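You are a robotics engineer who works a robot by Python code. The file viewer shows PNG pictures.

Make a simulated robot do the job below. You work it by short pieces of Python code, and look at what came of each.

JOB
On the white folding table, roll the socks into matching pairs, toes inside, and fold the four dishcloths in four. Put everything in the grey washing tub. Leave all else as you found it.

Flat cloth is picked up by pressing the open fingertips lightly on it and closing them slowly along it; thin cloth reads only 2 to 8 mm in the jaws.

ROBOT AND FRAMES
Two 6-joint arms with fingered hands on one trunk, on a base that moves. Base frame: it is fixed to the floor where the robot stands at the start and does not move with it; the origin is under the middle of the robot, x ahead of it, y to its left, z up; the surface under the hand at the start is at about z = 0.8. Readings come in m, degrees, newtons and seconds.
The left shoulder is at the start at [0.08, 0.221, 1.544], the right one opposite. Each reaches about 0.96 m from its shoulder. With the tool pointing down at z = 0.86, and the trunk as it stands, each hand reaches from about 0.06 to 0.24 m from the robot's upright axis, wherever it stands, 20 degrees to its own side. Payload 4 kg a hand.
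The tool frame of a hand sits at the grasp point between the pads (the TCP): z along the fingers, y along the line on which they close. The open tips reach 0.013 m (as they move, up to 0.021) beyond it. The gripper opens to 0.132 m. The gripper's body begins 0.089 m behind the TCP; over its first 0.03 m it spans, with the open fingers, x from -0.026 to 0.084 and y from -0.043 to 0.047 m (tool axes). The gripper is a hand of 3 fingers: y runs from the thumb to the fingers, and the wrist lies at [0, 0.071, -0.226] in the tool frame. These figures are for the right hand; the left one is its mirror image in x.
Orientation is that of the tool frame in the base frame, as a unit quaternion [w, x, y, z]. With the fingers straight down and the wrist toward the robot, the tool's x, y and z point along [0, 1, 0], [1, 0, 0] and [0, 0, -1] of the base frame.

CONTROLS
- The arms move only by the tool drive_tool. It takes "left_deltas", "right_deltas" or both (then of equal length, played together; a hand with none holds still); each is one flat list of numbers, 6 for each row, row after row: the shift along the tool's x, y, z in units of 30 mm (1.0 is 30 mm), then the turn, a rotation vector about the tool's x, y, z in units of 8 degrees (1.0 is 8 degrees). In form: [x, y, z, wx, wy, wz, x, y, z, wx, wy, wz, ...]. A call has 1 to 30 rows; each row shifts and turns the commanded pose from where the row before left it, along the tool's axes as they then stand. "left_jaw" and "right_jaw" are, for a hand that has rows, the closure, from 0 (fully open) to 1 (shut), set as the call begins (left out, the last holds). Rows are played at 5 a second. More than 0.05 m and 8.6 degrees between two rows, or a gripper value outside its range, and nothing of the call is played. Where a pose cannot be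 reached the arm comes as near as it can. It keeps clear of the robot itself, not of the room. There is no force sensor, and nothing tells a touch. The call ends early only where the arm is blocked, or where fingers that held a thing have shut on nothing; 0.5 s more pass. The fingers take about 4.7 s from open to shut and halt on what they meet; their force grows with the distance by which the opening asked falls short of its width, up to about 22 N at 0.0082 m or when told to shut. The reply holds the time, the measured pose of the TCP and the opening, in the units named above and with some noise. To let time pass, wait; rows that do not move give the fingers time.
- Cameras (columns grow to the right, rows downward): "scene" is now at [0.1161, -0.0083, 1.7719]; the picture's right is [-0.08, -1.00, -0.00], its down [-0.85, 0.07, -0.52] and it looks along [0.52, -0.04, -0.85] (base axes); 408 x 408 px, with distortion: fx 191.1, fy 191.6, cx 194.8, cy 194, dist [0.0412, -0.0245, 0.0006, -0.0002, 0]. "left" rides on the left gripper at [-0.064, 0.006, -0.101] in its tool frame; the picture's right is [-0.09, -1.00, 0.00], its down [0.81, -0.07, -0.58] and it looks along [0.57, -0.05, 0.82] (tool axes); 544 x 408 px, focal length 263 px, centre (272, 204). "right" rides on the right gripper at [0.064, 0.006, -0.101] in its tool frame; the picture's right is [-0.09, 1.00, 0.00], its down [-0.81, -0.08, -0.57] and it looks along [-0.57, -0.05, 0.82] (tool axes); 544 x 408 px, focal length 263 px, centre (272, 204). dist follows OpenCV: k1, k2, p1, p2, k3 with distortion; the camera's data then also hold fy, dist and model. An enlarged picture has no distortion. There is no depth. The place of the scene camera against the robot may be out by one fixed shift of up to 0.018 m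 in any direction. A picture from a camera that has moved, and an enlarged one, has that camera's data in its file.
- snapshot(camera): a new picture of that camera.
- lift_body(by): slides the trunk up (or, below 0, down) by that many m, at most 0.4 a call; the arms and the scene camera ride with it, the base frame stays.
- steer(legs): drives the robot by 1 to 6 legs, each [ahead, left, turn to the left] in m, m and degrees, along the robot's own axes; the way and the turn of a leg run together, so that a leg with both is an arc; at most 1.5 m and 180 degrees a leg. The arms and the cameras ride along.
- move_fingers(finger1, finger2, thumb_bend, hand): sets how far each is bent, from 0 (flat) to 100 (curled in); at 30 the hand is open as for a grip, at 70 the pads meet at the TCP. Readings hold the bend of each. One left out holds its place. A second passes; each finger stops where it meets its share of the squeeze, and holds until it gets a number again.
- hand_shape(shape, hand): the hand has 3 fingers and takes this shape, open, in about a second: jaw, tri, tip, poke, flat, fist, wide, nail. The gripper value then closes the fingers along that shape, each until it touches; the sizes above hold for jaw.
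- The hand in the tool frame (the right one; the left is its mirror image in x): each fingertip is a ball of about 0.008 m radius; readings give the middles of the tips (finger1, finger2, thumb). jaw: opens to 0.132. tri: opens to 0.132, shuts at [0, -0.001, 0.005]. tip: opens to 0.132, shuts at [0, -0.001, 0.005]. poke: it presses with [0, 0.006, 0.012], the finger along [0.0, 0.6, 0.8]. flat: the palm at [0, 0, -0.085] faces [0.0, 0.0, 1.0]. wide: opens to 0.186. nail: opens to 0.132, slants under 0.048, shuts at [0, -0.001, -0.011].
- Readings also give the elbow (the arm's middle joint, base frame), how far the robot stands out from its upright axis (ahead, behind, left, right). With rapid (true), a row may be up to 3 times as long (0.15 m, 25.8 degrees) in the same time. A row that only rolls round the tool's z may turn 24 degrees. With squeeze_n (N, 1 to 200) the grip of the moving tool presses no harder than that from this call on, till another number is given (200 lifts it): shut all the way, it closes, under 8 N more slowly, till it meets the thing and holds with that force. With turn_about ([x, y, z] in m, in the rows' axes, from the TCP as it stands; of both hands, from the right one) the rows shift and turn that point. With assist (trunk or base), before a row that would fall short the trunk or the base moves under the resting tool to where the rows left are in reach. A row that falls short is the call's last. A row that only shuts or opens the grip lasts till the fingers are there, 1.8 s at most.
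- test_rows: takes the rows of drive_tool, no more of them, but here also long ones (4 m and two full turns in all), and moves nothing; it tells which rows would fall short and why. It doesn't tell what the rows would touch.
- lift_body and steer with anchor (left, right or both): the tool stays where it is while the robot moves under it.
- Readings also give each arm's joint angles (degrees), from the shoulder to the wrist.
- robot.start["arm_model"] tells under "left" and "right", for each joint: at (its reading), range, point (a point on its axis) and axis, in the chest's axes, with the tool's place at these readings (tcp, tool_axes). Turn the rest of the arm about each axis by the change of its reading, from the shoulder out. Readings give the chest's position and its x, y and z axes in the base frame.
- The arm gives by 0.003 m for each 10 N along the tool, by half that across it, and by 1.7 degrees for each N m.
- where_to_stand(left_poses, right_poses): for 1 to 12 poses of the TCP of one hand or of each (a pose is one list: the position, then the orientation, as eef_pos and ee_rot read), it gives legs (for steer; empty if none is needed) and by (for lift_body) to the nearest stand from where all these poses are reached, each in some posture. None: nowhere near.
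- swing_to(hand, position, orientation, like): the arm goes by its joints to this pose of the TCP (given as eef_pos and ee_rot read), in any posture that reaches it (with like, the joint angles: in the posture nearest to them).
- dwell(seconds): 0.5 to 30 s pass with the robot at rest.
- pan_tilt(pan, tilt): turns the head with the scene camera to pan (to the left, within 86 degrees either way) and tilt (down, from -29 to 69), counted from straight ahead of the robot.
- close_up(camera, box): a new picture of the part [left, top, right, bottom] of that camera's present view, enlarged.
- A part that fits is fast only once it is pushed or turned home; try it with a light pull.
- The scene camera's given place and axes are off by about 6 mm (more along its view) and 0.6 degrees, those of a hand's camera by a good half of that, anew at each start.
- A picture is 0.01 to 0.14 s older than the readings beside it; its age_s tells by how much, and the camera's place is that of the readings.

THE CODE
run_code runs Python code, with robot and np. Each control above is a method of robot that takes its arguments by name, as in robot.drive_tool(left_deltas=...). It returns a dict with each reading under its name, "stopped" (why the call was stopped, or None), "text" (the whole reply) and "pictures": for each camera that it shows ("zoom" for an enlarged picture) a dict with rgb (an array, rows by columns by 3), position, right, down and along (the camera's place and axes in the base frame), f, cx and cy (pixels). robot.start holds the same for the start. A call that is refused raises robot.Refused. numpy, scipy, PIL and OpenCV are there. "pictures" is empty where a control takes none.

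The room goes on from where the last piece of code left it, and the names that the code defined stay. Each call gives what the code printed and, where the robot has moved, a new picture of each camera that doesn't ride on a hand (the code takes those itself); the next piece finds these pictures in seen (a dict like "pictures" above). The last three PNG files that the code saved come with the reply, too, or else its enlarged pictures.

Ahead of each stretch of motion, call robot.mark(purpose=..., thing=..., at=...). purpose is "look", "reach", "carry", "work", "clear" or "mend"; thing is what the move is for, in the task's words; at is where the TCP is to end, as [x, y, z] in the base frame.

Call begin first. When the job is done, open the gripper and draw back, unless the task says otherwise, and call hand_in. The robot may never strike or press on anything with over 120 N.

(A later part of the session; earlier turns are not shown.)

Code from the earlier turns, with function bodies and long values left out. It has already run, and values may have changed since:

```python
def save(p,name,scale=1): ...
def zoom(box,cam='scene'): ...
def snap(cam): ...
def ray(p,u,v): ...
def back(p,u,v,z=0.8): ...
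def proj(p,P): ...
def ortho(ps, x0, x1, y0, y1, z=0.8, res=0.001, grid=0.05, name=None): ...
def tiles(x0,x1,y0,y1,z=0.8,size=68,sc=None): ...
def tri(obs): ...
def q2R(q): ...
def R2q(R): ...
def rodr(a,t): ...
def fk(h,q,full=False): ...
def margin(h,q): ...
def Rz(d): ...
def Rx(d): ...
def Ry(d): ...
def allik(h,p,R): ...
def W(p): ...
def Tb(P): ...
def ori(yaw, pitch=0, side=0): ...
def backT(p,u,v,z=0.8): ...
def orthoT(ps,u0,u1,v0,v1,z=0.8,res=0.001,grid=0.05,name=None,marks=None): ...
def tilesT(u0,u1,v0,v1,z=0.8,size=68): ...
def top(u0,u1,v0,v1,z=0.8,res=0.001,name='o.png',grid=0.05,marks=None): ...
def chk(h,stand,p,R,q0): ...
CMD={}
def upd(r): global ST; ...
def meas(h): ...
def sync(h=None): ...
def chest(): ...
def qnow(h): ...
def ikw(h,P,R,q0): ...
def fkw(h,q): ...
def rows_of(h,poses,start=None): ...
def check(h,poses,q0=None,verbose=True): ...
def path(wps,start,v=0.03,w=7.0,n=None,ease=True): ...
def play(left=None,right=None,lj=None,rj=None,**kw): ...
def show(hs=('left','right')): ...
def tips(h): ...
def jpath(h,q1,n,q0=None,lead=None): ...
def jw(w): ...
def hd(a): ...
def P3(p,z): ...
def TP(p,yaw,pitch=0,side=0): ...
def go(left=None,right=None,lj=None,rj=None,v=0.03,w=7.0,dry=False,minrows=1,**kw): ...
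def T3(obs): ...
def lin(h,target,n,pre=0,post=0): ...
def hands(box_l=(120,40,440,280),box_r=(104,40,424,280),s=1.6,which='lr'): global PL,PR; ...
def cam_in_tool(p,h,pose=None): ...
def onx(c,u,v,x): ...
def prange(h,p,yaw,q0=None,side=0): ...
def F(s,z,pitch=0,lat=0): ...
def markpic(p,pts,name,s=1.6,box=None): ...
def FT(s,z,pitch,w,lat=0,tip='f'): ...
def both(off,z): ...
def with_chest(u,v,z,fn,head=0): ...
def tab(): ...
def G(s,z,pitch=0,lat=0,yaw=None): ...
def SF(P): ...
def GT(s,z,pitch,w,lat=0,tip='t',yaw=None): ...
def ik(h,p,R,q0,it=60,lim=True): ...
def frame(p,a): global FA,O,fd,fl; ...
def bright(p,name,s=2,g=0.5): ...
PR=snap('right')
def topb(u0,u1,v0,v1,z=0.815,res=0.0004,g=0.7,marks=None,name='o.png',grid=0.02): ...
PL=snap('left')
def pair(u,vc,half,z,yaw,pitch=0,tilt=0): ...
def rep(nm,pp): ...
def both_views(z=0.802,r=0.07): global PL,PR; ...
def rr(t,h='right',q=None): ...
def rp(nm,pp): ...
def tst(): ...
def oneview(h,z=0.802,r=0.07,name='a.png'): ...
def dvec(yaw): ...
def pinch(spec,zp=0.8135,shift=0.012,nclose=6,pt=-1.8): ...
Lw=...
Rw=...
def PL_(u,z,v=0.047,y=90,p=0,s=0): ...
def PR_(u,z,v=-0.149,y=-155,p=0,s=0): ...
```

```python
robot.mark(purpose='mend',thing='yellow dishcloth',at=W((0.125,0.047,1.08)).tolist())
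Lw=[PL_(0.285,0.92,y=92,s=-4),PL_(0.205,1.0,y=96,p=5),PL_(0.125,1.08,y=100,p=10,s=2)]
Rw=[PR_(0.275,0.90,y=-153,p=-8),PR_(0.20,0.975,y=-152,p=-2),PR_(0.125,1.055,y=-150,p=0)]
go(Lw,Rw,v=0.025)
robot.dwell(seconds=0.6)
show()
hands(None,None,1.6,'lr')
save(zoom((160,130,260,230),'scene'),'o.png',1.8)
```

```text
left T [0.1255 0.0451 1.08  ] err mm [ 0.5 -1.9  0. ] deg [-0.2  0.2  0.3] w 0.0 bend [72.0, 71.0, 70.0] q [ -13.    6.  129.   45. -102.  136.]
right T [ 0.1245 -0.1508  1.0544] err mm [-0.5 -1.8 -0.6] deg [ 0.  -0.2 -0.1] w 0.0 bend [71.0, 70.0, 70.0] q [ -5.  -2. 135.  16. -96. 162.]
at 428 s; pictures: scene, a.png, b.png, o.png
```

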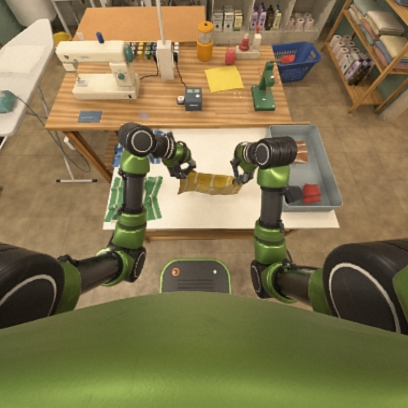

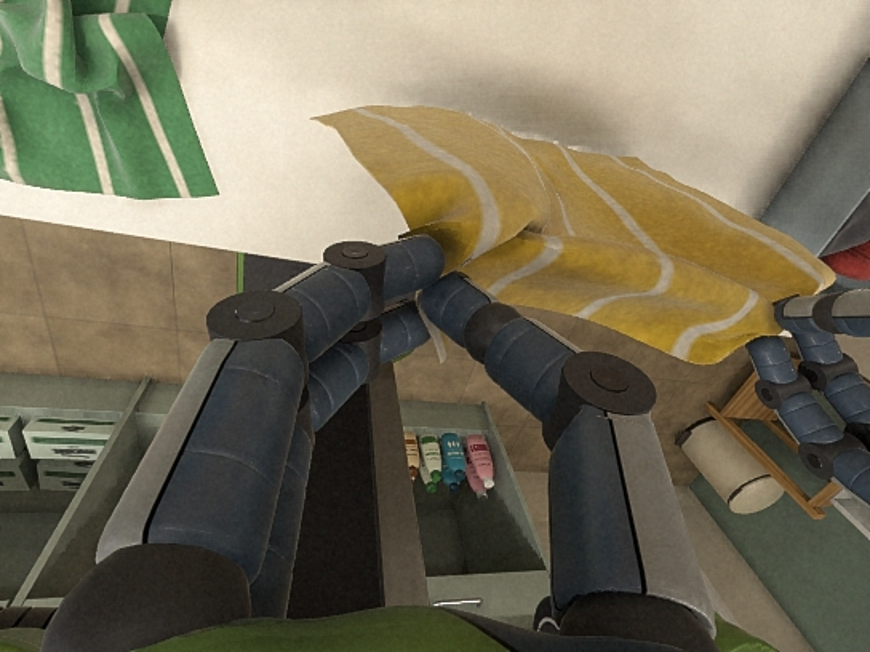

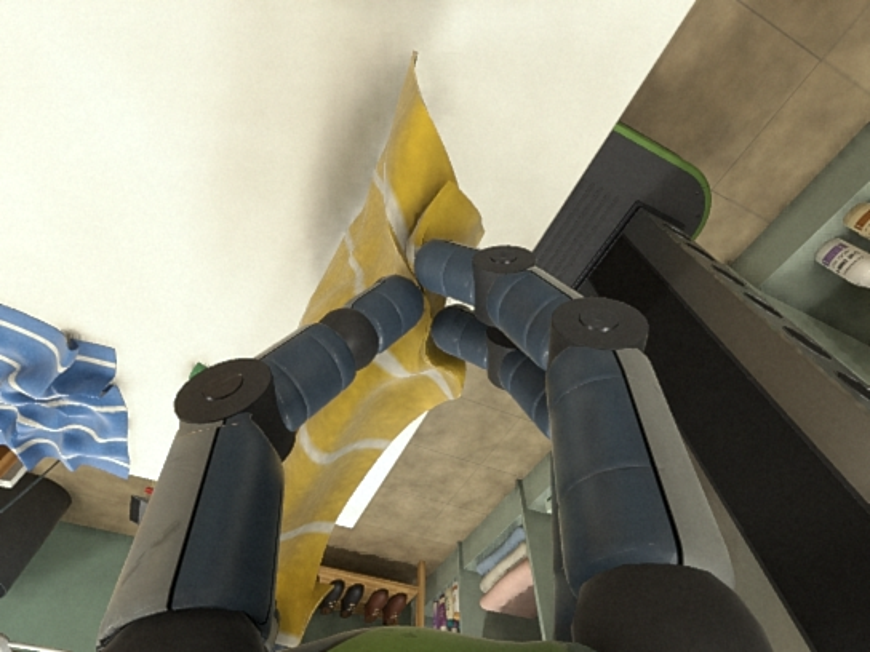

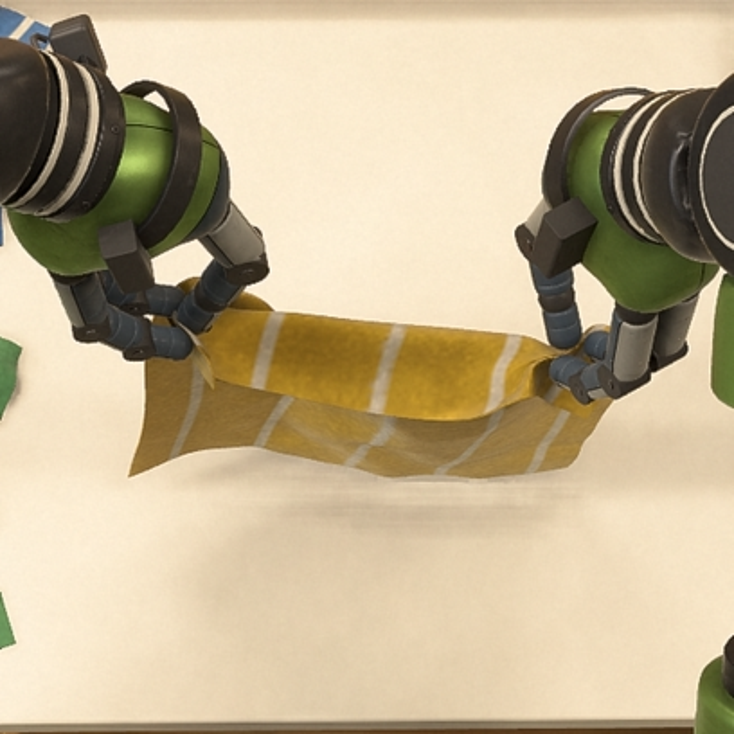

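```python
Z=zoom((160,130,260,230),'scene')
print(T3([(PL,312/1.6,118/1.6),(Z,128/1.8,477/1.8)]))
print(T3([(PR,414/1.6,52/1.6),(Z,573/1.8,465/1.8)]))
print(T3([(PL,563/1.6,147/1.6),(Z,347/1.8,465/1.8)]))
print(T3([(PL,677/1.6,355/1.6),(Z,497/1.8,412/1.8)]),T3([(PL,580/1.6,316/1.6),(Z,378/1.8,412/1.8)]))
```

```text
(array([0.1345, 0.0921, 0.8625]), array([2.1, 2.1]))
(array([ 0.1579, -0.1942,  0.8325]), array([1.7, 1.7]))
(array([ 0.1486, -0.0594,  0.8828]), array([19., 19.]))
(array([ 0.0937, -0.1083,  1.0323]), array([3.6, 3.6])) (array([ 0.1008, -0.0504,  1.02  ]), array([2.5, 2.5]))
at 429 s; pictures: 710_zoom.png
```

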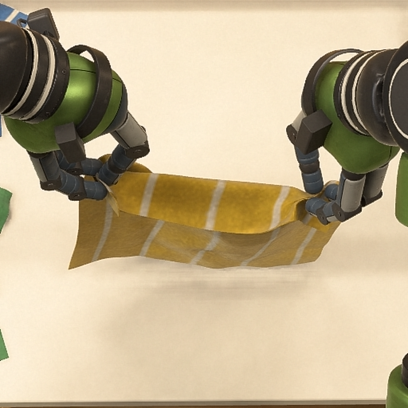

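```python
robot.mark(purpose='work',thing='fold the yellow dishcloth',at=W((0.30,0.047,0.895)).tolist())
Lw=[PL_(0.14,1.043,y=98,p=8,s=0),PL_(0.19,1.015,y=96,p=5,s=-2),PL_(0.24,0.975,y=93,p=2,s=-3),PL_(0.285,0.925,y=91,s=-3),PL_(0.305,0.898,y=90,s=-3)]
Rw=[PR_(0.14,1.040,y=-151,p=0),PR_(0.19,1.014,y=-152,p=-2),PR_(0.24,0.973,y=-153,p=-3),PR_(0.29,0.92,y=-155,p=-3),PR_(0.315,0.888,y=-156,p=-3)]
go(Lw,Rw,v=0.02)
show()
hands(None,None,1.6,'lr')
o,ps=top(0.05,0.5,-0.26,0.2,z=0.803,res=0.0006,name='o.png')
```

```text
left T [0.3058 0.046  0.8977] err mm [ 0.8 -1.  -0.3] deg [-0.1 -0.2 -0. ] w 0.0 bend [72.0, 71.0, 70.0] q [-12.  30.  63.  40. -87. 103.]
right T [ 0.3144 -0.1506  0.8883] err mm [-0.6 -1.6  0.3] deg [-0.   0.  -0.1] w 0.0 bend [71.0, 70.0, 70.0] q [ -4.  18.  80.  13. -64. 158.]
at 433 s; pictures: scene, a.png, b.png, o.png
```

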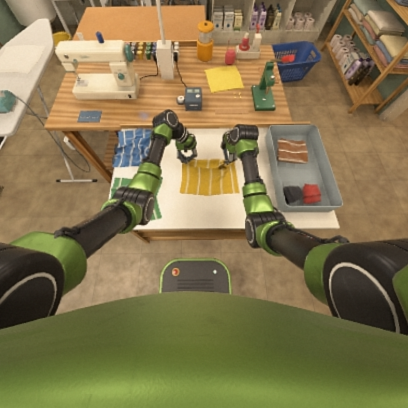

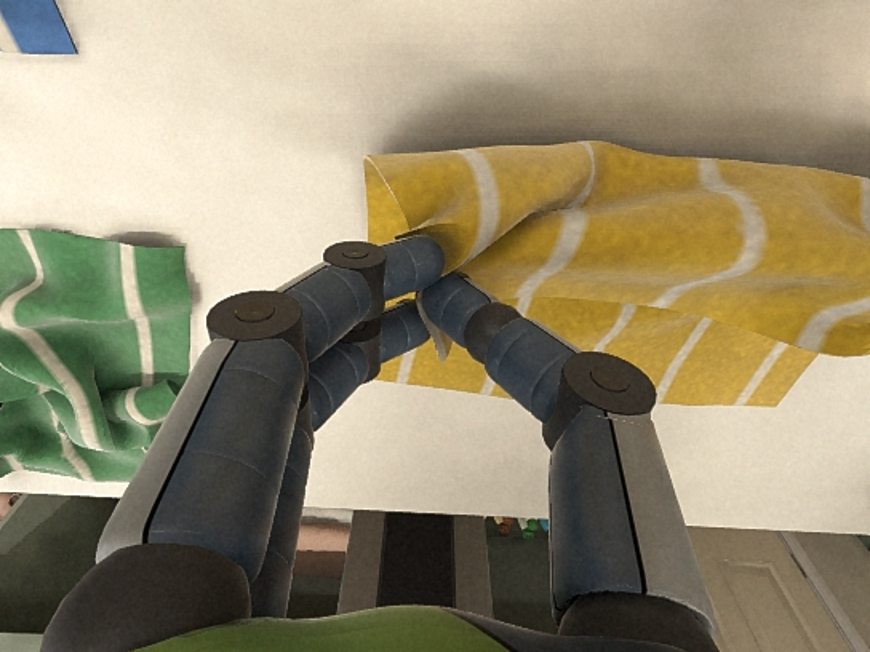

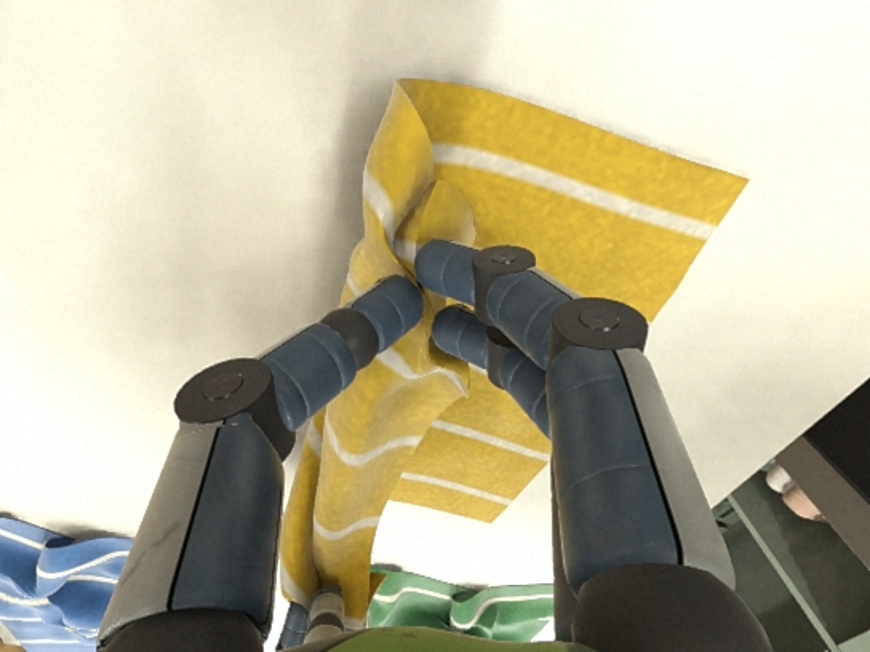

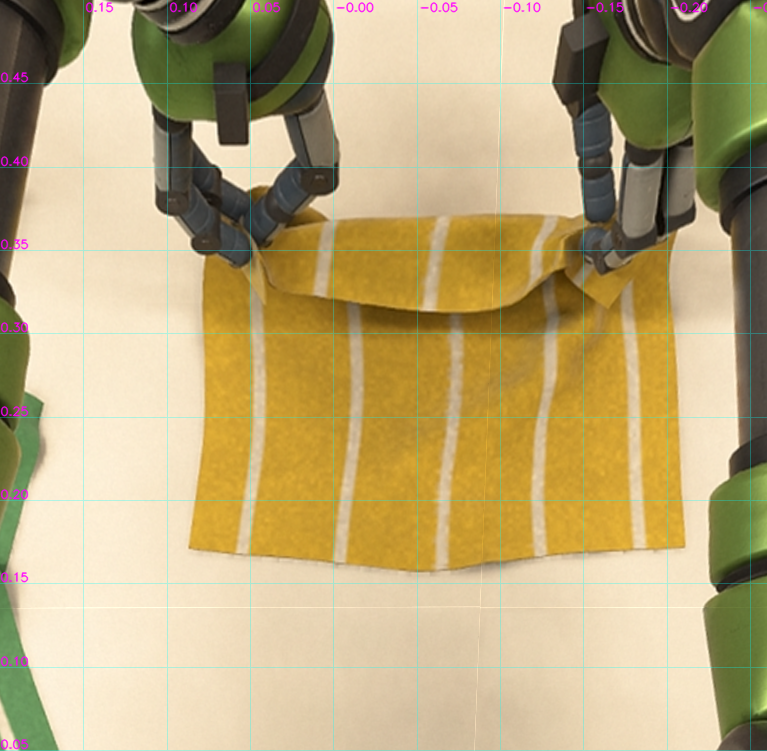

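```python
robot.mark(purpose='work',thing='fold the yellow dishcloth',at=W((0.203,0.038,0.835)).tolist())
Lw=[PL_(0.265,0.89,v=0.043,y=90,s=-6),PL_(0.22,0.868,v=0.04,s=-9),PL_(0.205,0.846,v=0.039,s=-10)]
Rw=[PR_(0.28,0.884,v=-0.152,y=-155,p=-8),PR_(0.243,0.867,v=-0.155,y=-154,p=-12),PR_(0.232,0.848,v=-0.156,y=-153,p=-13)]
go(Lw,Rw,v=0.016)
show()
hands(None,None,1.6,'lr')
o,ps=top(0.05,0.5,-0.26,0.2,z=0.803,res=0.0006,name='o.png')
```

```text
left T [0.2059 0.0375 0.846 ] err mm [ 0.9 -1.5  0. ] deg [-0.  -0.1 -0.1] w 0.0 bend [72.0, 71.0, 70.0] q [-14.  18.  72.  41. -88. 108.]
right T [ 0.2316 -0.1575  0.8479] err mm [-0.4 -1.5 -0.1] deg [-0.1 -0.1  0.1] w 0.0 bend [71.0, 70.0, 70.0] q [ -6.  11.  84.  10. -70. 158.]
at 435 s; pictures: scene, a.png, b.png, o.png
```

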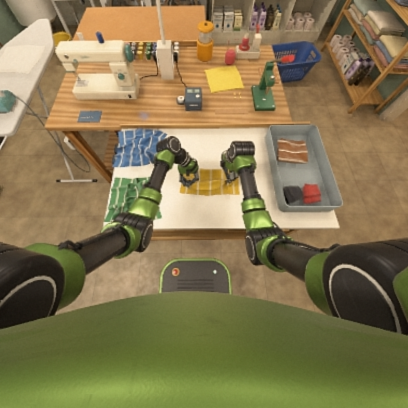

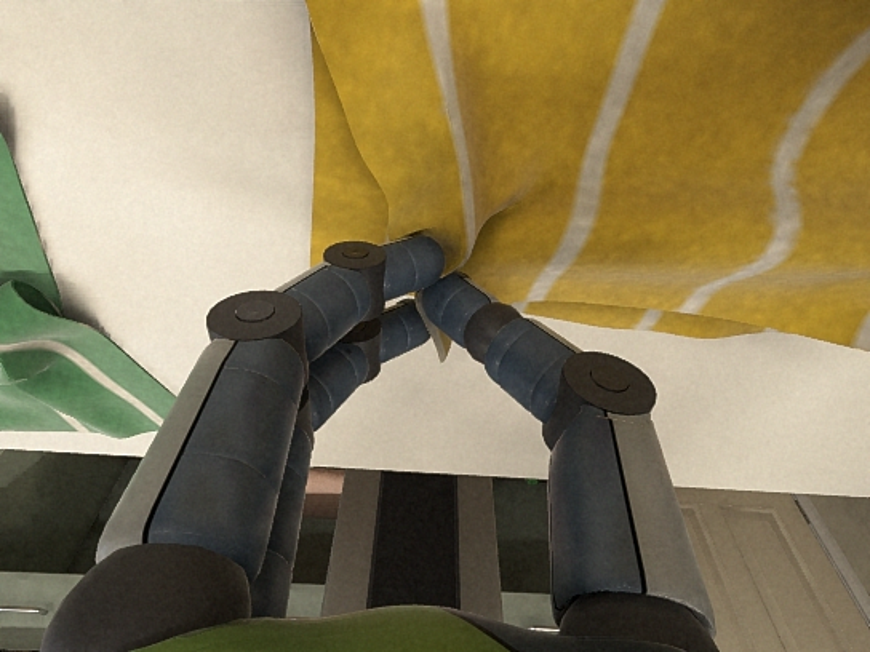

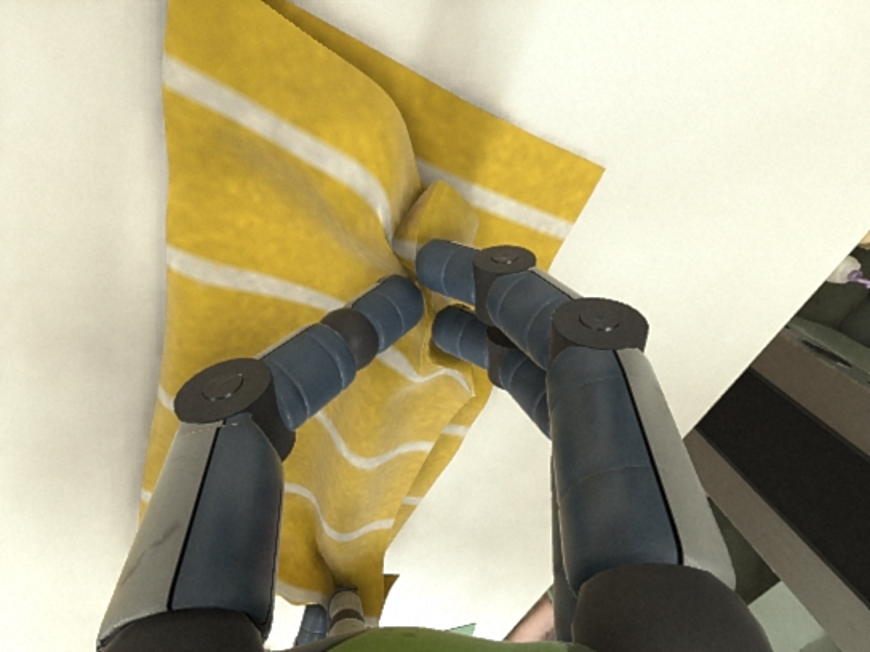

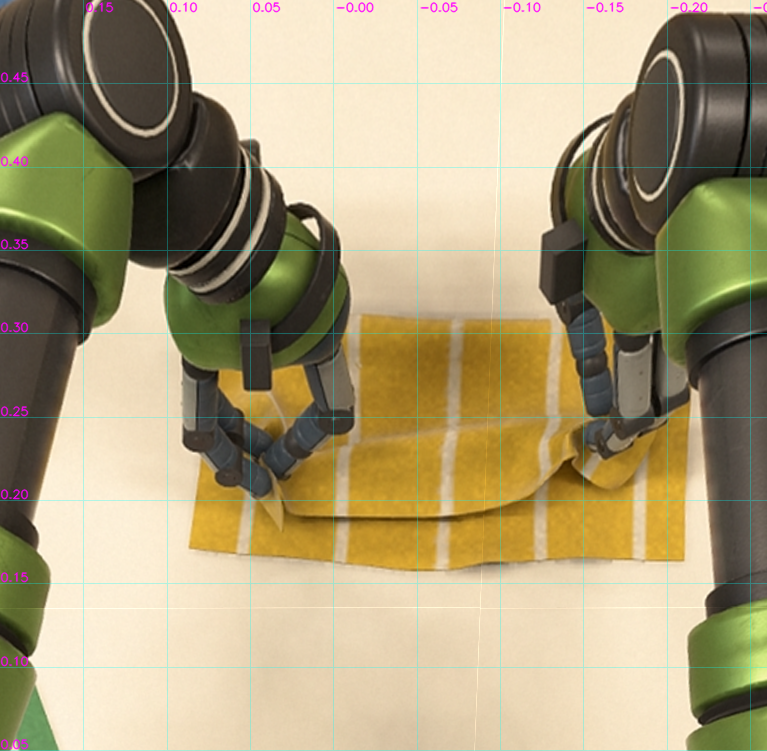

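```python
play(lin('left',PL_(0.204,0.836,v=0.04,s=-10),2),lin('right',PR_(0.232,0.836,v=-0.157,y=-153,p=-12),2))
robot.mark(purpose='clear',thing='yellow dishcloth',at=W((0.22,-0.14,0.90)).tolist())
play(lin('left',PL_(0.204,0.840,v=0.048,s=-10),5,post=1),lin('right',PR_(0.226,0.842,v=-0.160,y=-153,p=-12),5,post=1),jw(0.045),jw(0.045))
go([PL_(0.205,0.87,v=0.06,s=-6),PL_(0.20,0.93,v=0.13,y=95)],[PR_(0.224,0.87,v=-0.165,y=-148,p=-8),PR_(0.22,0.92,v=-0.17,y=-125)],v=0.025)
show()
hands(None,None,1.6,'lr')
o,ps=top(0.05,0.5,-0.26,0.2,z=0.805,res=0.0006,name='o.png')
```

```text
left T [0.2007 0.1291 0.9299] err mm [ 0.7 -0.9 -0.1] deg [ 0.1 -0.   0.4] w 0.0448 bend [56.0, 56.0, 56.0] q [ -4.   9.  99.  40. -98. 108.]
right T [ 0.2196 -0.1717  0.9194] err mm [-0.4 -1.7 -0.6] deg [-0.1 -0.1  0. ] w 0.046 bend [57.0, 56.0, 56.0] q [  2.   6. 101.  33. -84. 126.]
at 439 s; pictures: scene, a.png, b.png, o.png
```

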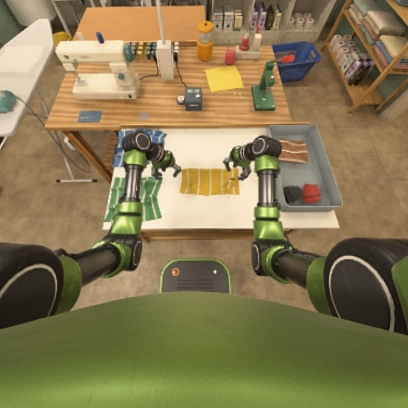

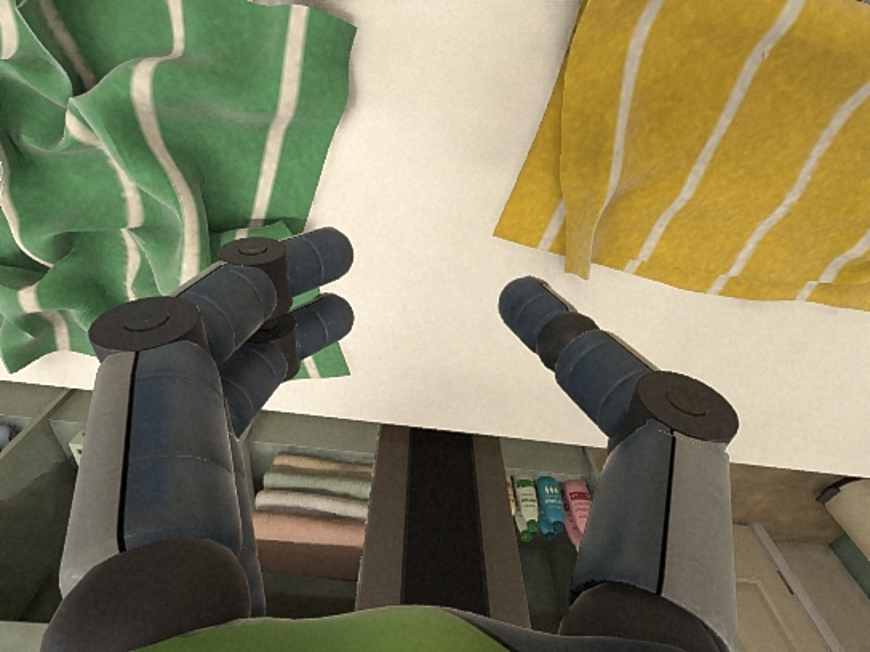

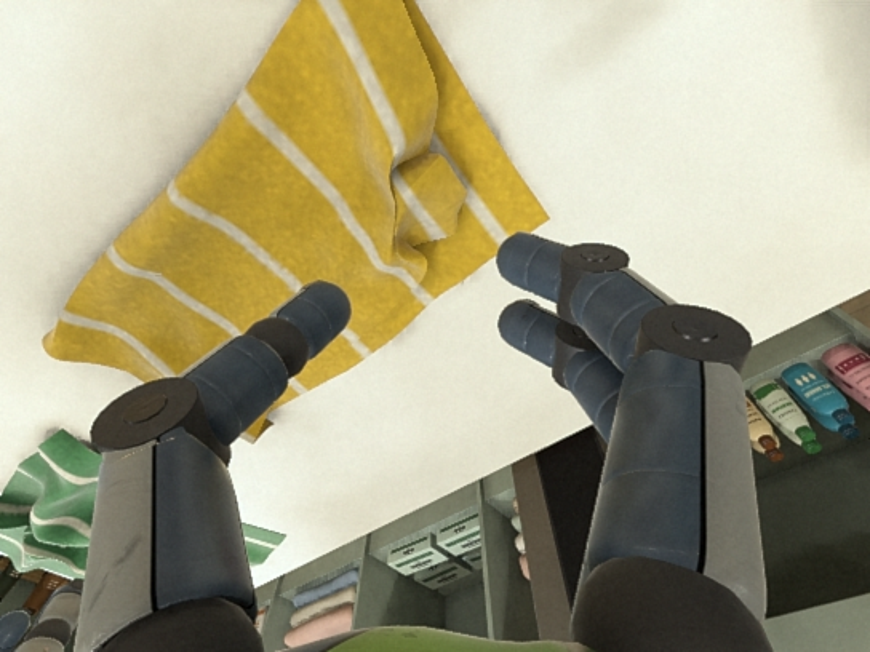

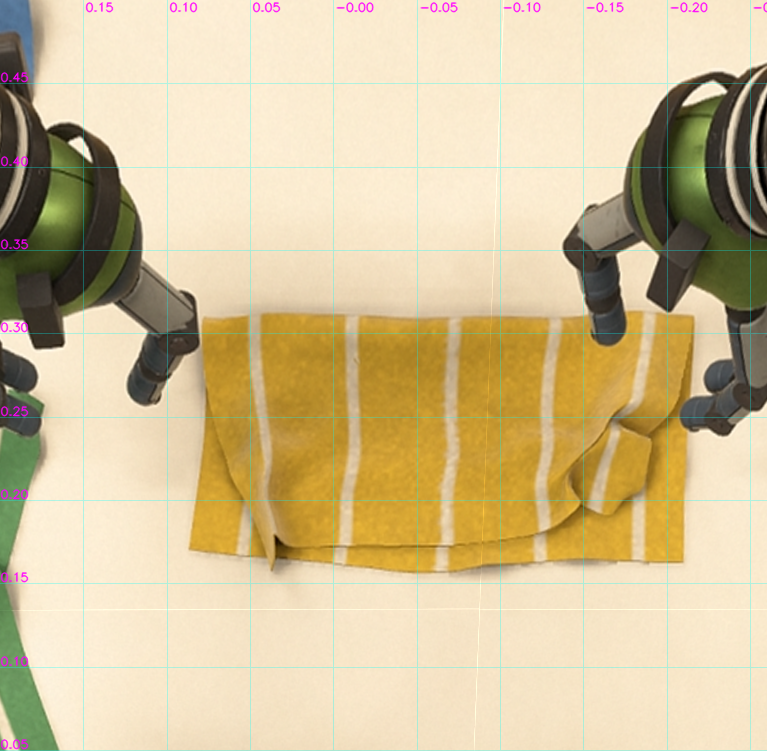

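```python
save(zoom((172,160,247,205),'scene'),'o.png',2.2)
save(zoom((300,20,440,190),'left'),'a.png',1.5)
save(zoom((210,40,370,220),'right'),'b.png',1.5)
```

```text
at 439 s; pictures: o.png, a.png, b.png
```

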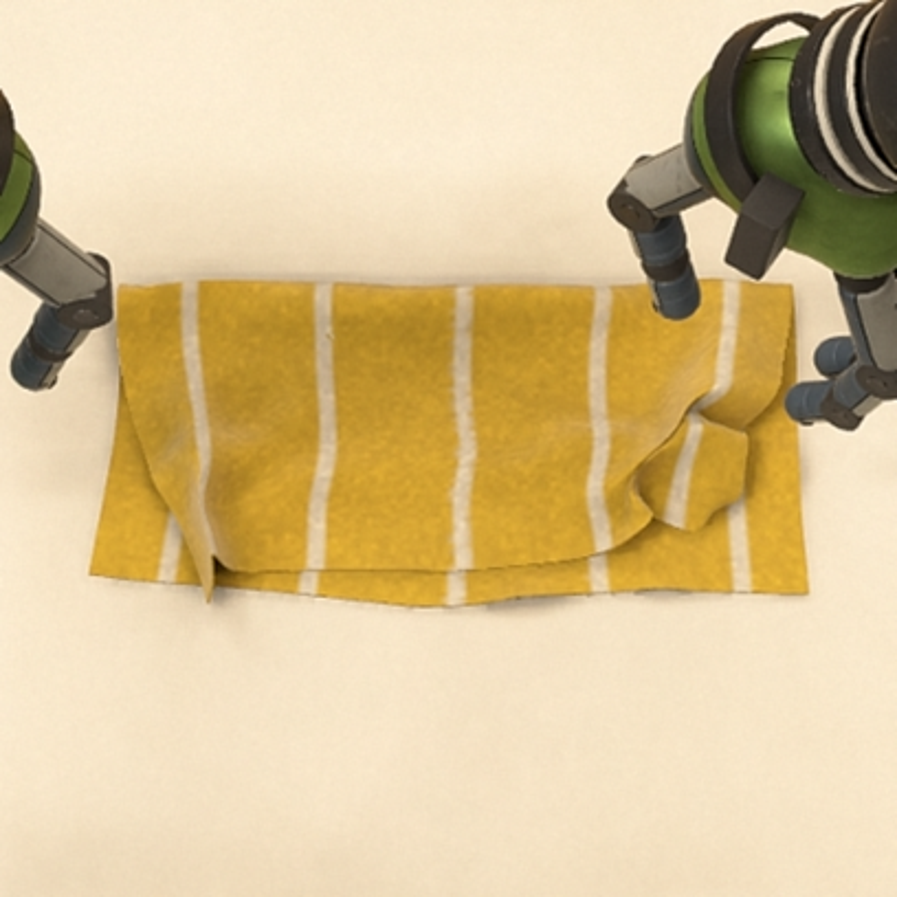

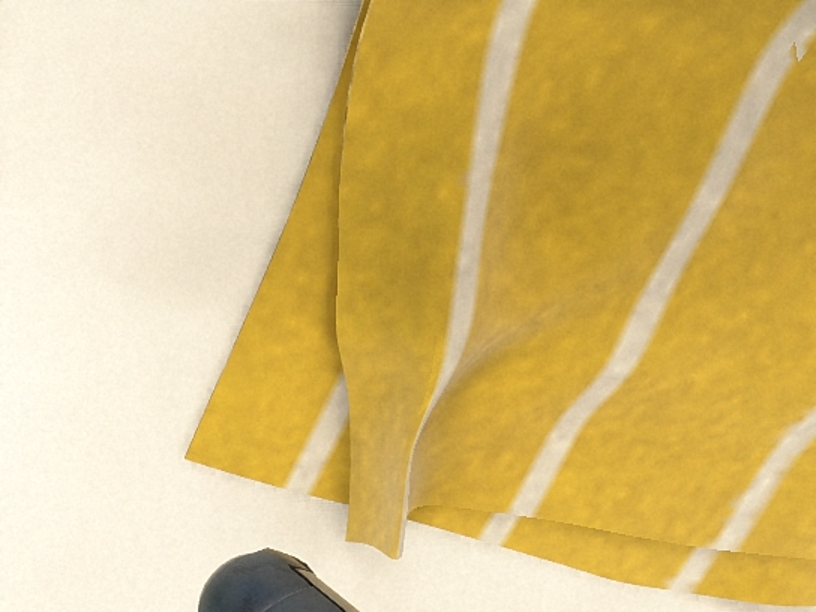

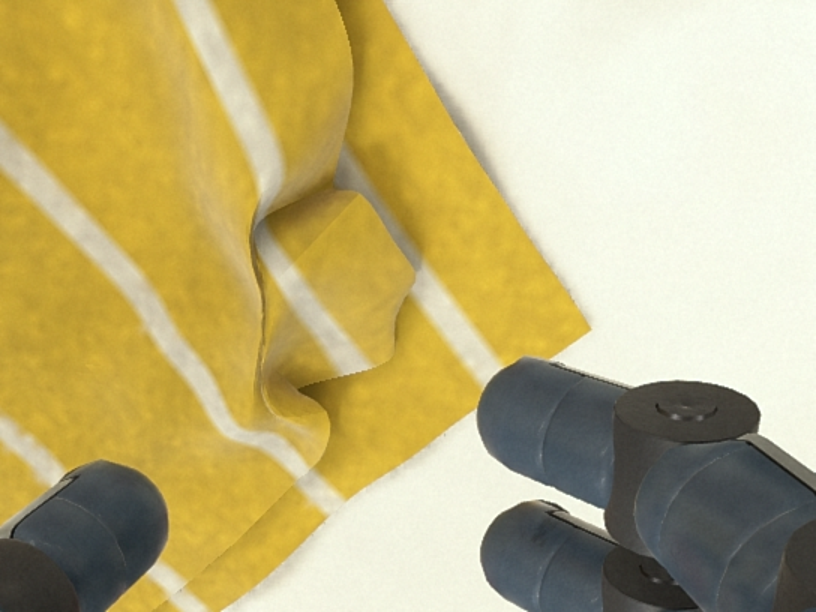

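```python
ZS=zoom((172,160,247,205),'scene'); ZL=zoom((300,20,440,190),'left'); ZR=zoom((210,40,370,220),'right')
for nm,a,b in [('A',(415,275),(745,485)),('B',(360,192),(748,433)),('C',(392,355),(695,528)),('ridge',(257,225),(700,412)),('ridge2',(262,385),(636,495)),('stripe end',(350,370),(676,525)),('low corner',(591,328),(808,593))]:
    print(nm,T3([(ZR,a[0]/1.5,a[1]/1.5),(ZS,b[0]/2.2,b[1]/2.2)]))
for nm,a,b in [('L corner',(346,541),(209,603)),('L ridge end',(402,557),(213,556)),('low',(185,458),(89,574))]:
    print(nm,T3([(ZL,a[0]/1.5,a[1]/1.5),(ZS,b[0]/2.2,b[1]/2.2)]))
for px in [(337,320),(340,200),(348,420)]: print(backT(ZL,px[0]/1.5,px[1]/1.5,0.806))
```

```text
A (array([ 0.2086, -0.1846,  0.814 ]), array([1.1, 1.1]))
B (array([ 0.2313, -0.187 ,  0.8172]), array([1.1, 1.1]))
C (array([ 0.1935, -0.1652,  0.8033]), array([0.3, 0.3]))
ridge (array([ 0.2405, -0.1666,  0.8197]), array([1.9, 1.9]))
ridge2 (array([ 0.2085, -0.1385,  0.8077]), array([3.3, 3.3]))
stripe end (array([ 0.1962, -0.1559,  0.8027]), array([2.2, 2.2]))
low corner (array([ 0.1652, -0.2089,  0.8011]), array([1.6, 1.6]))
L corner (array([0.1592, 0.039 , 0.7991]), array([2.4, 2.4]))
L ridge end (array([0.1691, 0.036 , 0.8251]), array([1.5, 1.5]))
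low (array([0.1738, 0.0888, 0.7969]), array([1.7, 1.7]))
[0.2158 0.0663 0.806 ]
[0.2401 0.0744 0.806 ]
[0.1934 0.0554 0.806 ]
at 439 s; pictures: 743_zoom.png, 744_zoom.png, 745_zoom.png
```

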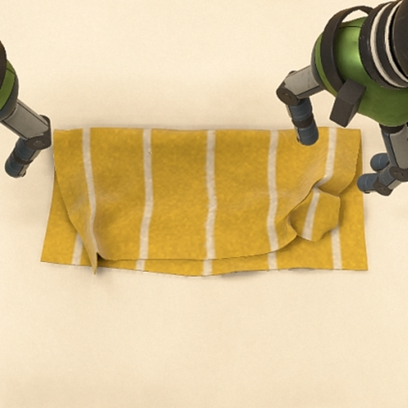

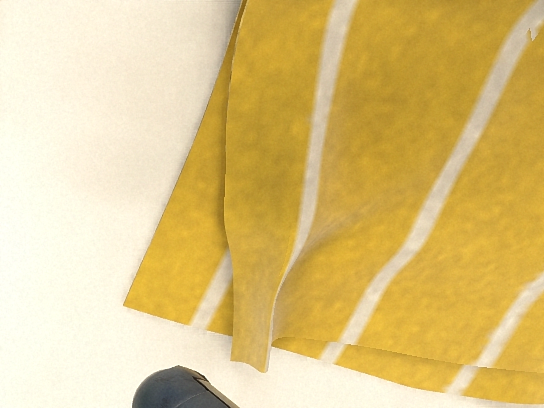

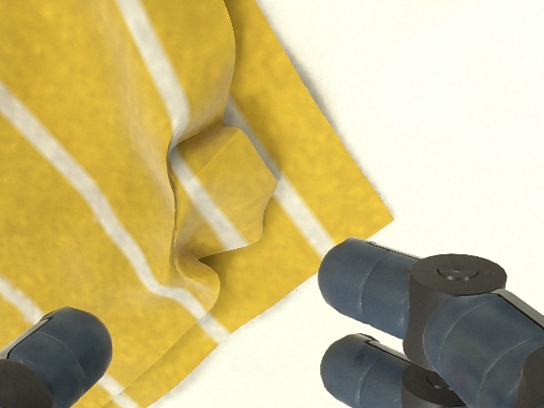

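```python
robot.mark(purpose='work',thing='smooth the corners of the yellow dishcloth',at=W((0.2135,-0.1695,0.82)).tolist())
Lw=[TP((0.165,0.065,0.87),90,-7),TP((0.1605,0.051,0.835),90,-8),TP((0.1605,0.051,0.8198),90,-8)]
Rw=[TP((0.214,-0.169,0.87),-133,18),TP((0.2135,-0.168,0.84),-135,25),TP((0.2135,-0.168,0.8203),-135,25)]
go(Lw,Rw,rj=0.97,v=0.018,w=5)
show(); print(tips('left'),tips('right'))
hands(None,None,1.6,'lr')
```

```text
left T [0.161  0.0493 0.8198] err mm [ 0.5 -1.7  0. ] deg [-0.   0.   0.1] w 0.0448 bend [56.0, 56.0, 56.0] q [-20.   6.  85.  30. -81. 108.]
right T [ 0.2129 -0.1698  0.8203] err mm [-0.6 -1.8  0. ] deg [-0.   0.2 -0.1] w 0.0027 bend [69.0, 69.0, 69.0] q [ 12.  -4.  88.  64. -57.  98.]
[[0.1731 0.0797 0.8196]
 [0.1496 0.0809 0.8184]
 [0.1609 0.0184 0.8114]] [[ 0.216  -0.1833  0.8109]
 [ 0.199  -0.1655  0.8109]
 [ 0.2214 -0.1616  0.8216]]
at 442 s; pictures: scene, a.png, b.png
```

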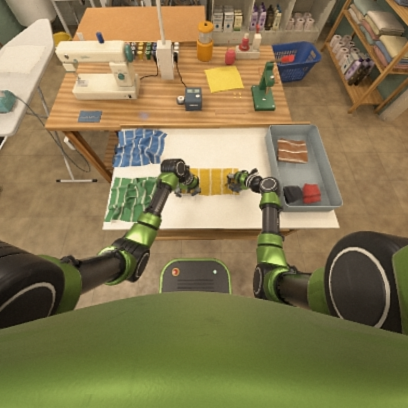

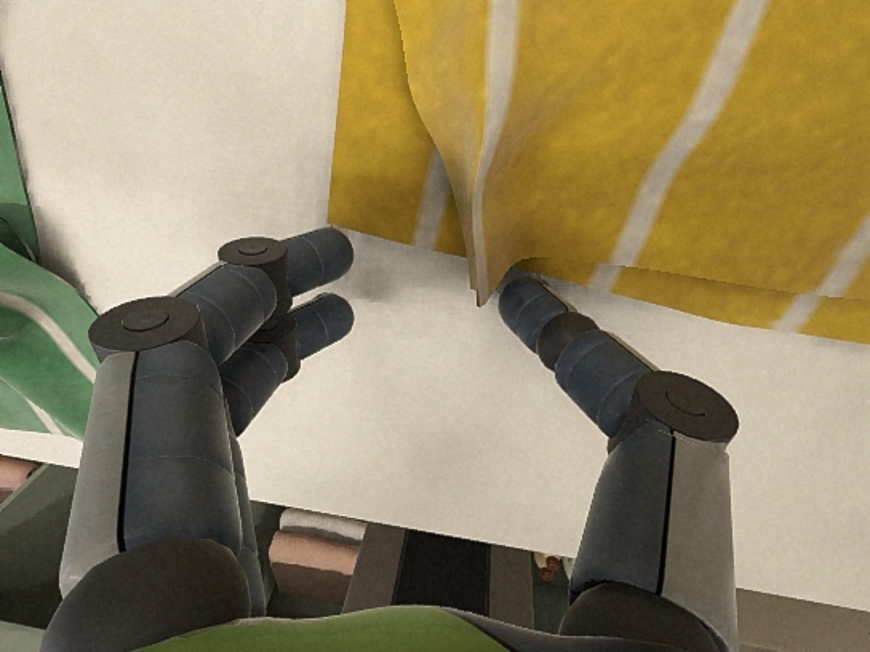

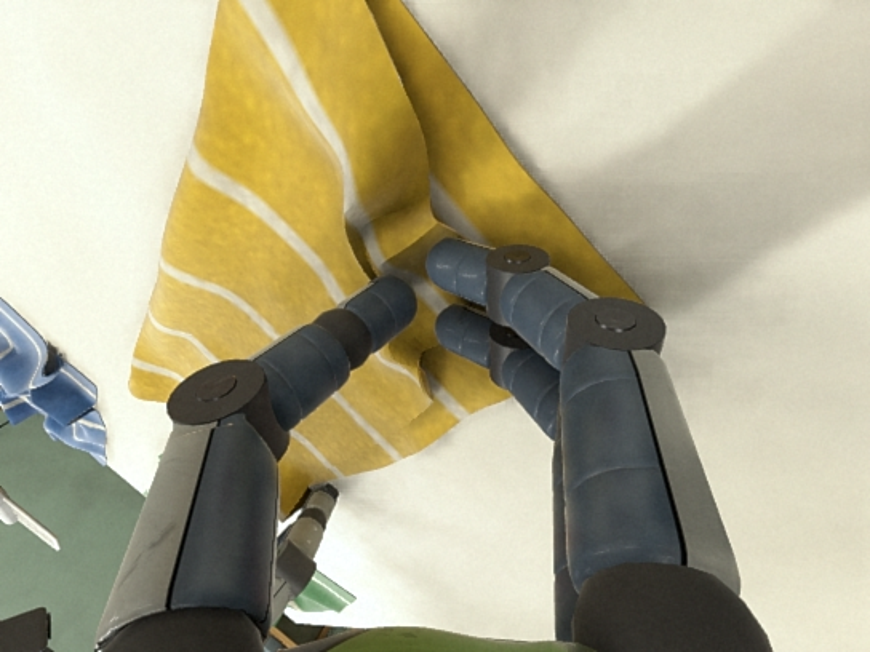

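```python
play([CMD['left']],[TP((0.2135,-0.168,0.8187),-135,25)])
play(lin('left',TP((0.163,0.095,0.8190),90,-8),6,post=1),None)
show()
hands(None,None,1.6,'l')
o,ps=top(0.1,0.36,-0.26,0.14,z=0.805,res=0.0005,name='o.png')
```

```text
left T [0.1634 0.0932 0.8192] err mm [ 0.4 -1.8  0.2] deg [0.1 0.  0.1] w 0.0448 bend [56.0, 56.0, 56.0] q [-14.   5.  87.  31. -84. 103.]
right T [ 0.2126 -0.17    0.8189] err mm [-0.9 -2.   0.2] deg [-0.1  0.1 -0.1] w 0.0036 bend [69.0, 69.0, 69.0] q [ 12.  -4.  88.  64. -57.  98.]
at 444 s; pictures: scene, a.png, o.png
```

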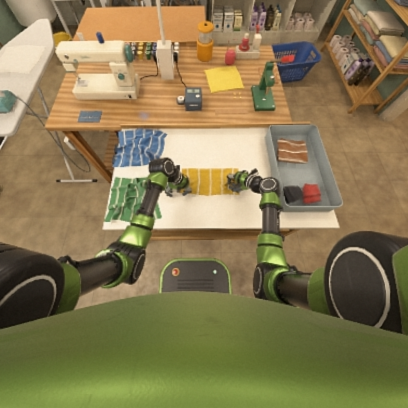

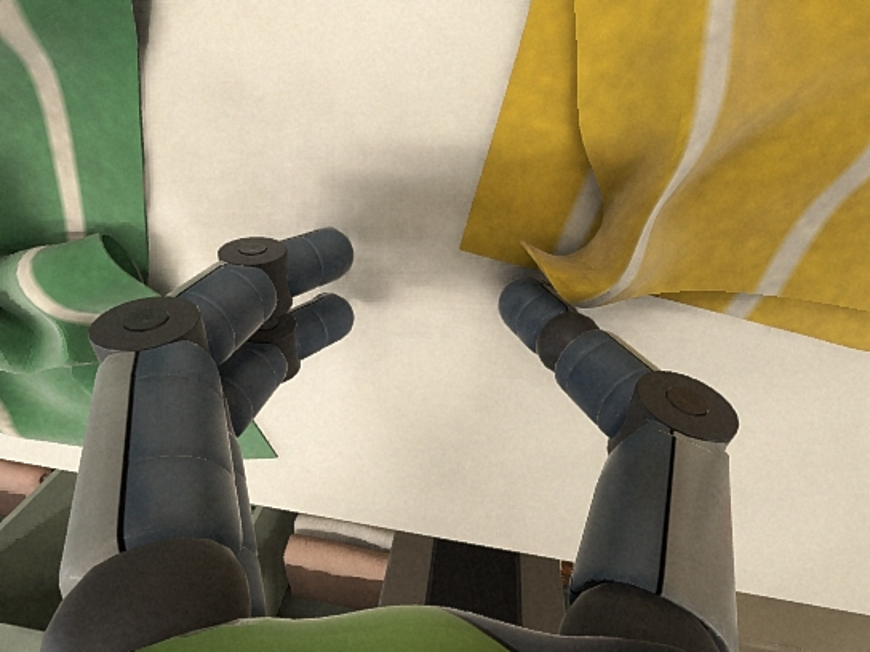

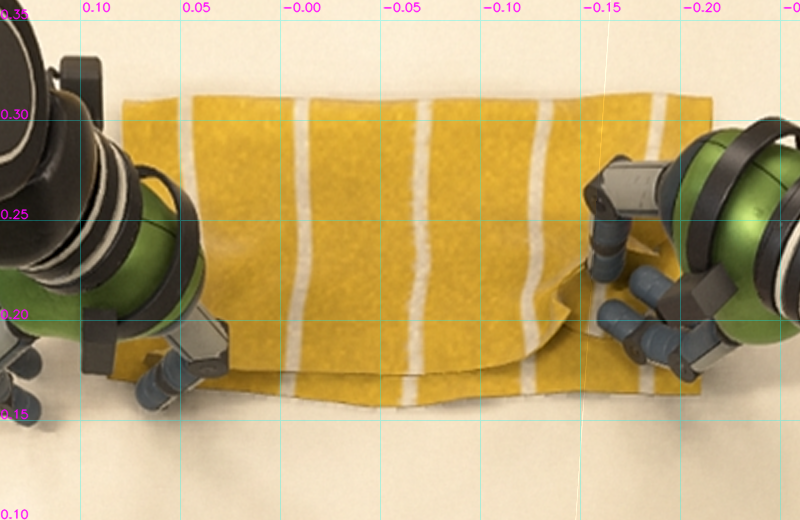

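```python
go([TP((0.173,0.105,0.8215),90,-8),TP((0.178,0.125,0.824),90,-8),TP((0.18,0.135,0.85),90,-6)],None,v=0.012)
hands(None,None,1.6,'l')
o,ps=top(0.1,0.36,-0.26,0.14,z=0.805,res=0.0005,name='o.png')
```

```text
at 446 s; pictures: scene, a.png, o.png
```

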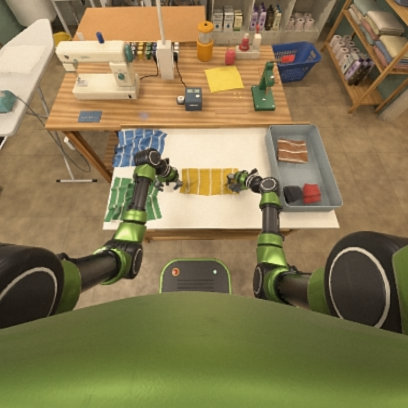

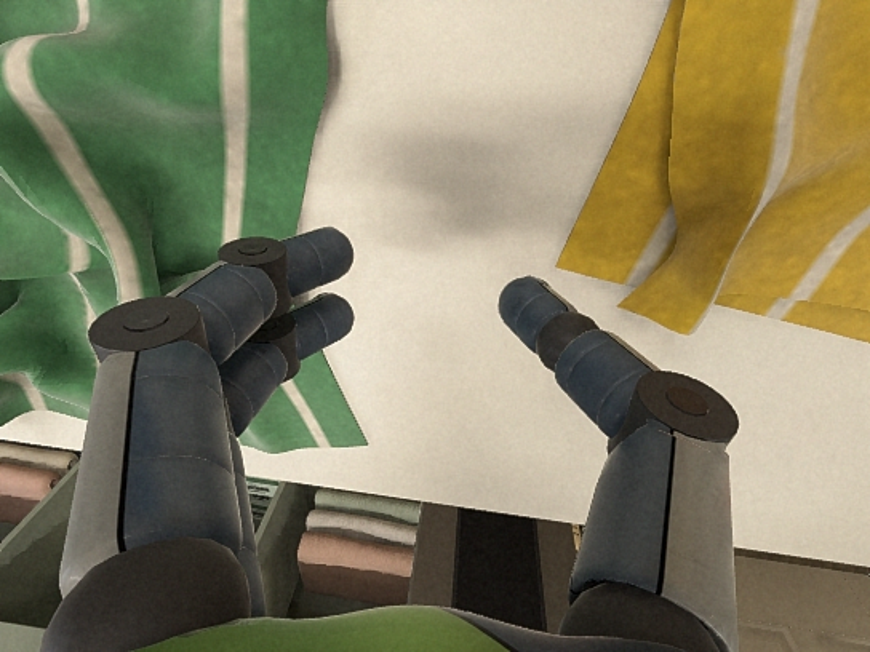

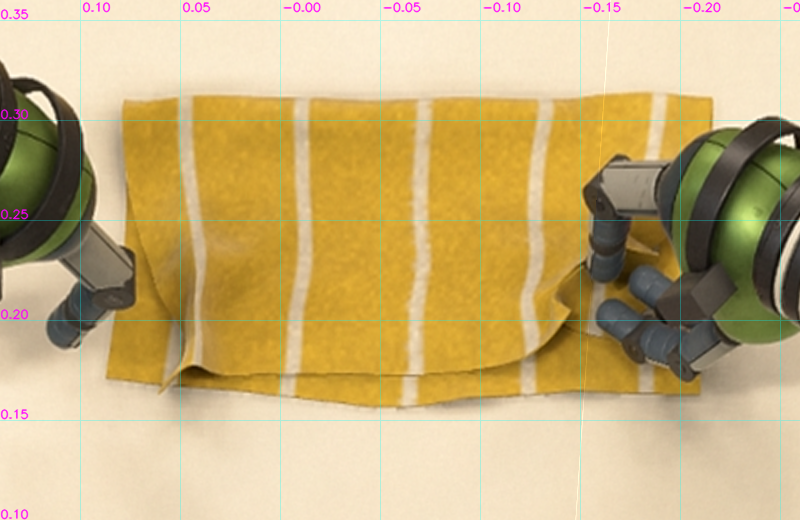

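```python
go([TP((0.175,0.094,0.842),90,-8),TP((0.173,0.088,0.828),90,-8),TP((0.173,0.090,0.8185),90,-8)],None,v=0.012)
play([CMD['left']],[TP((0.2135,-0.168,0.8178),-135,25)])
show()
play(lin('left',TP((0.172,0.110,0.8185),90,-8),6,post=1),lin('right',TP((0.198,-0.192,0.8178),-135,25),6,post=1))
show()
hands(None,None,1.6,'lr')
o,ps=top(0.1,0.36,-0.26,0.14,z=0.805,res=0.0005,name='o.png')
```

```text
left T [0.1737 0.0875 0.8199] err mm [ 0.7 -2.5  1.4] deg [0.4 0.1 0.1] w 0.0447 bend [56.0, 56.0, 56.0] q [-14.   7.  85.  32. -84. 103.]
right T [ 0.2129 -0.1697  0.8188] err mm [-0.6 -1.7  1. ] deg [-0.1  0.2 -0.1] w 0.0033 bend [69.0, 69.0, 69.0] q [ 12.  -4.  88.  64. -57.  98.]
left T [0.1734 0.1071 0.8198] err mm [ 1.4 -2.9  1.3] deg [ 0.5 -0.   0.1] w 0.0438 bend [56.0, 56.0, 57.0] q [-11.   6.  86.  32. -86. 100.]
right T [ 0.1977 -0.1937  0.8188] err mm [-0.3 -1.7  1. ] deg [-0.  0.  0.] w 0.0037 bend [69.0, 69.0, 69.0] q [ 16.  -6.  89.  65. -61.  96.]
at 451 s; pictures: scene, a.png, b.png, o.png
```

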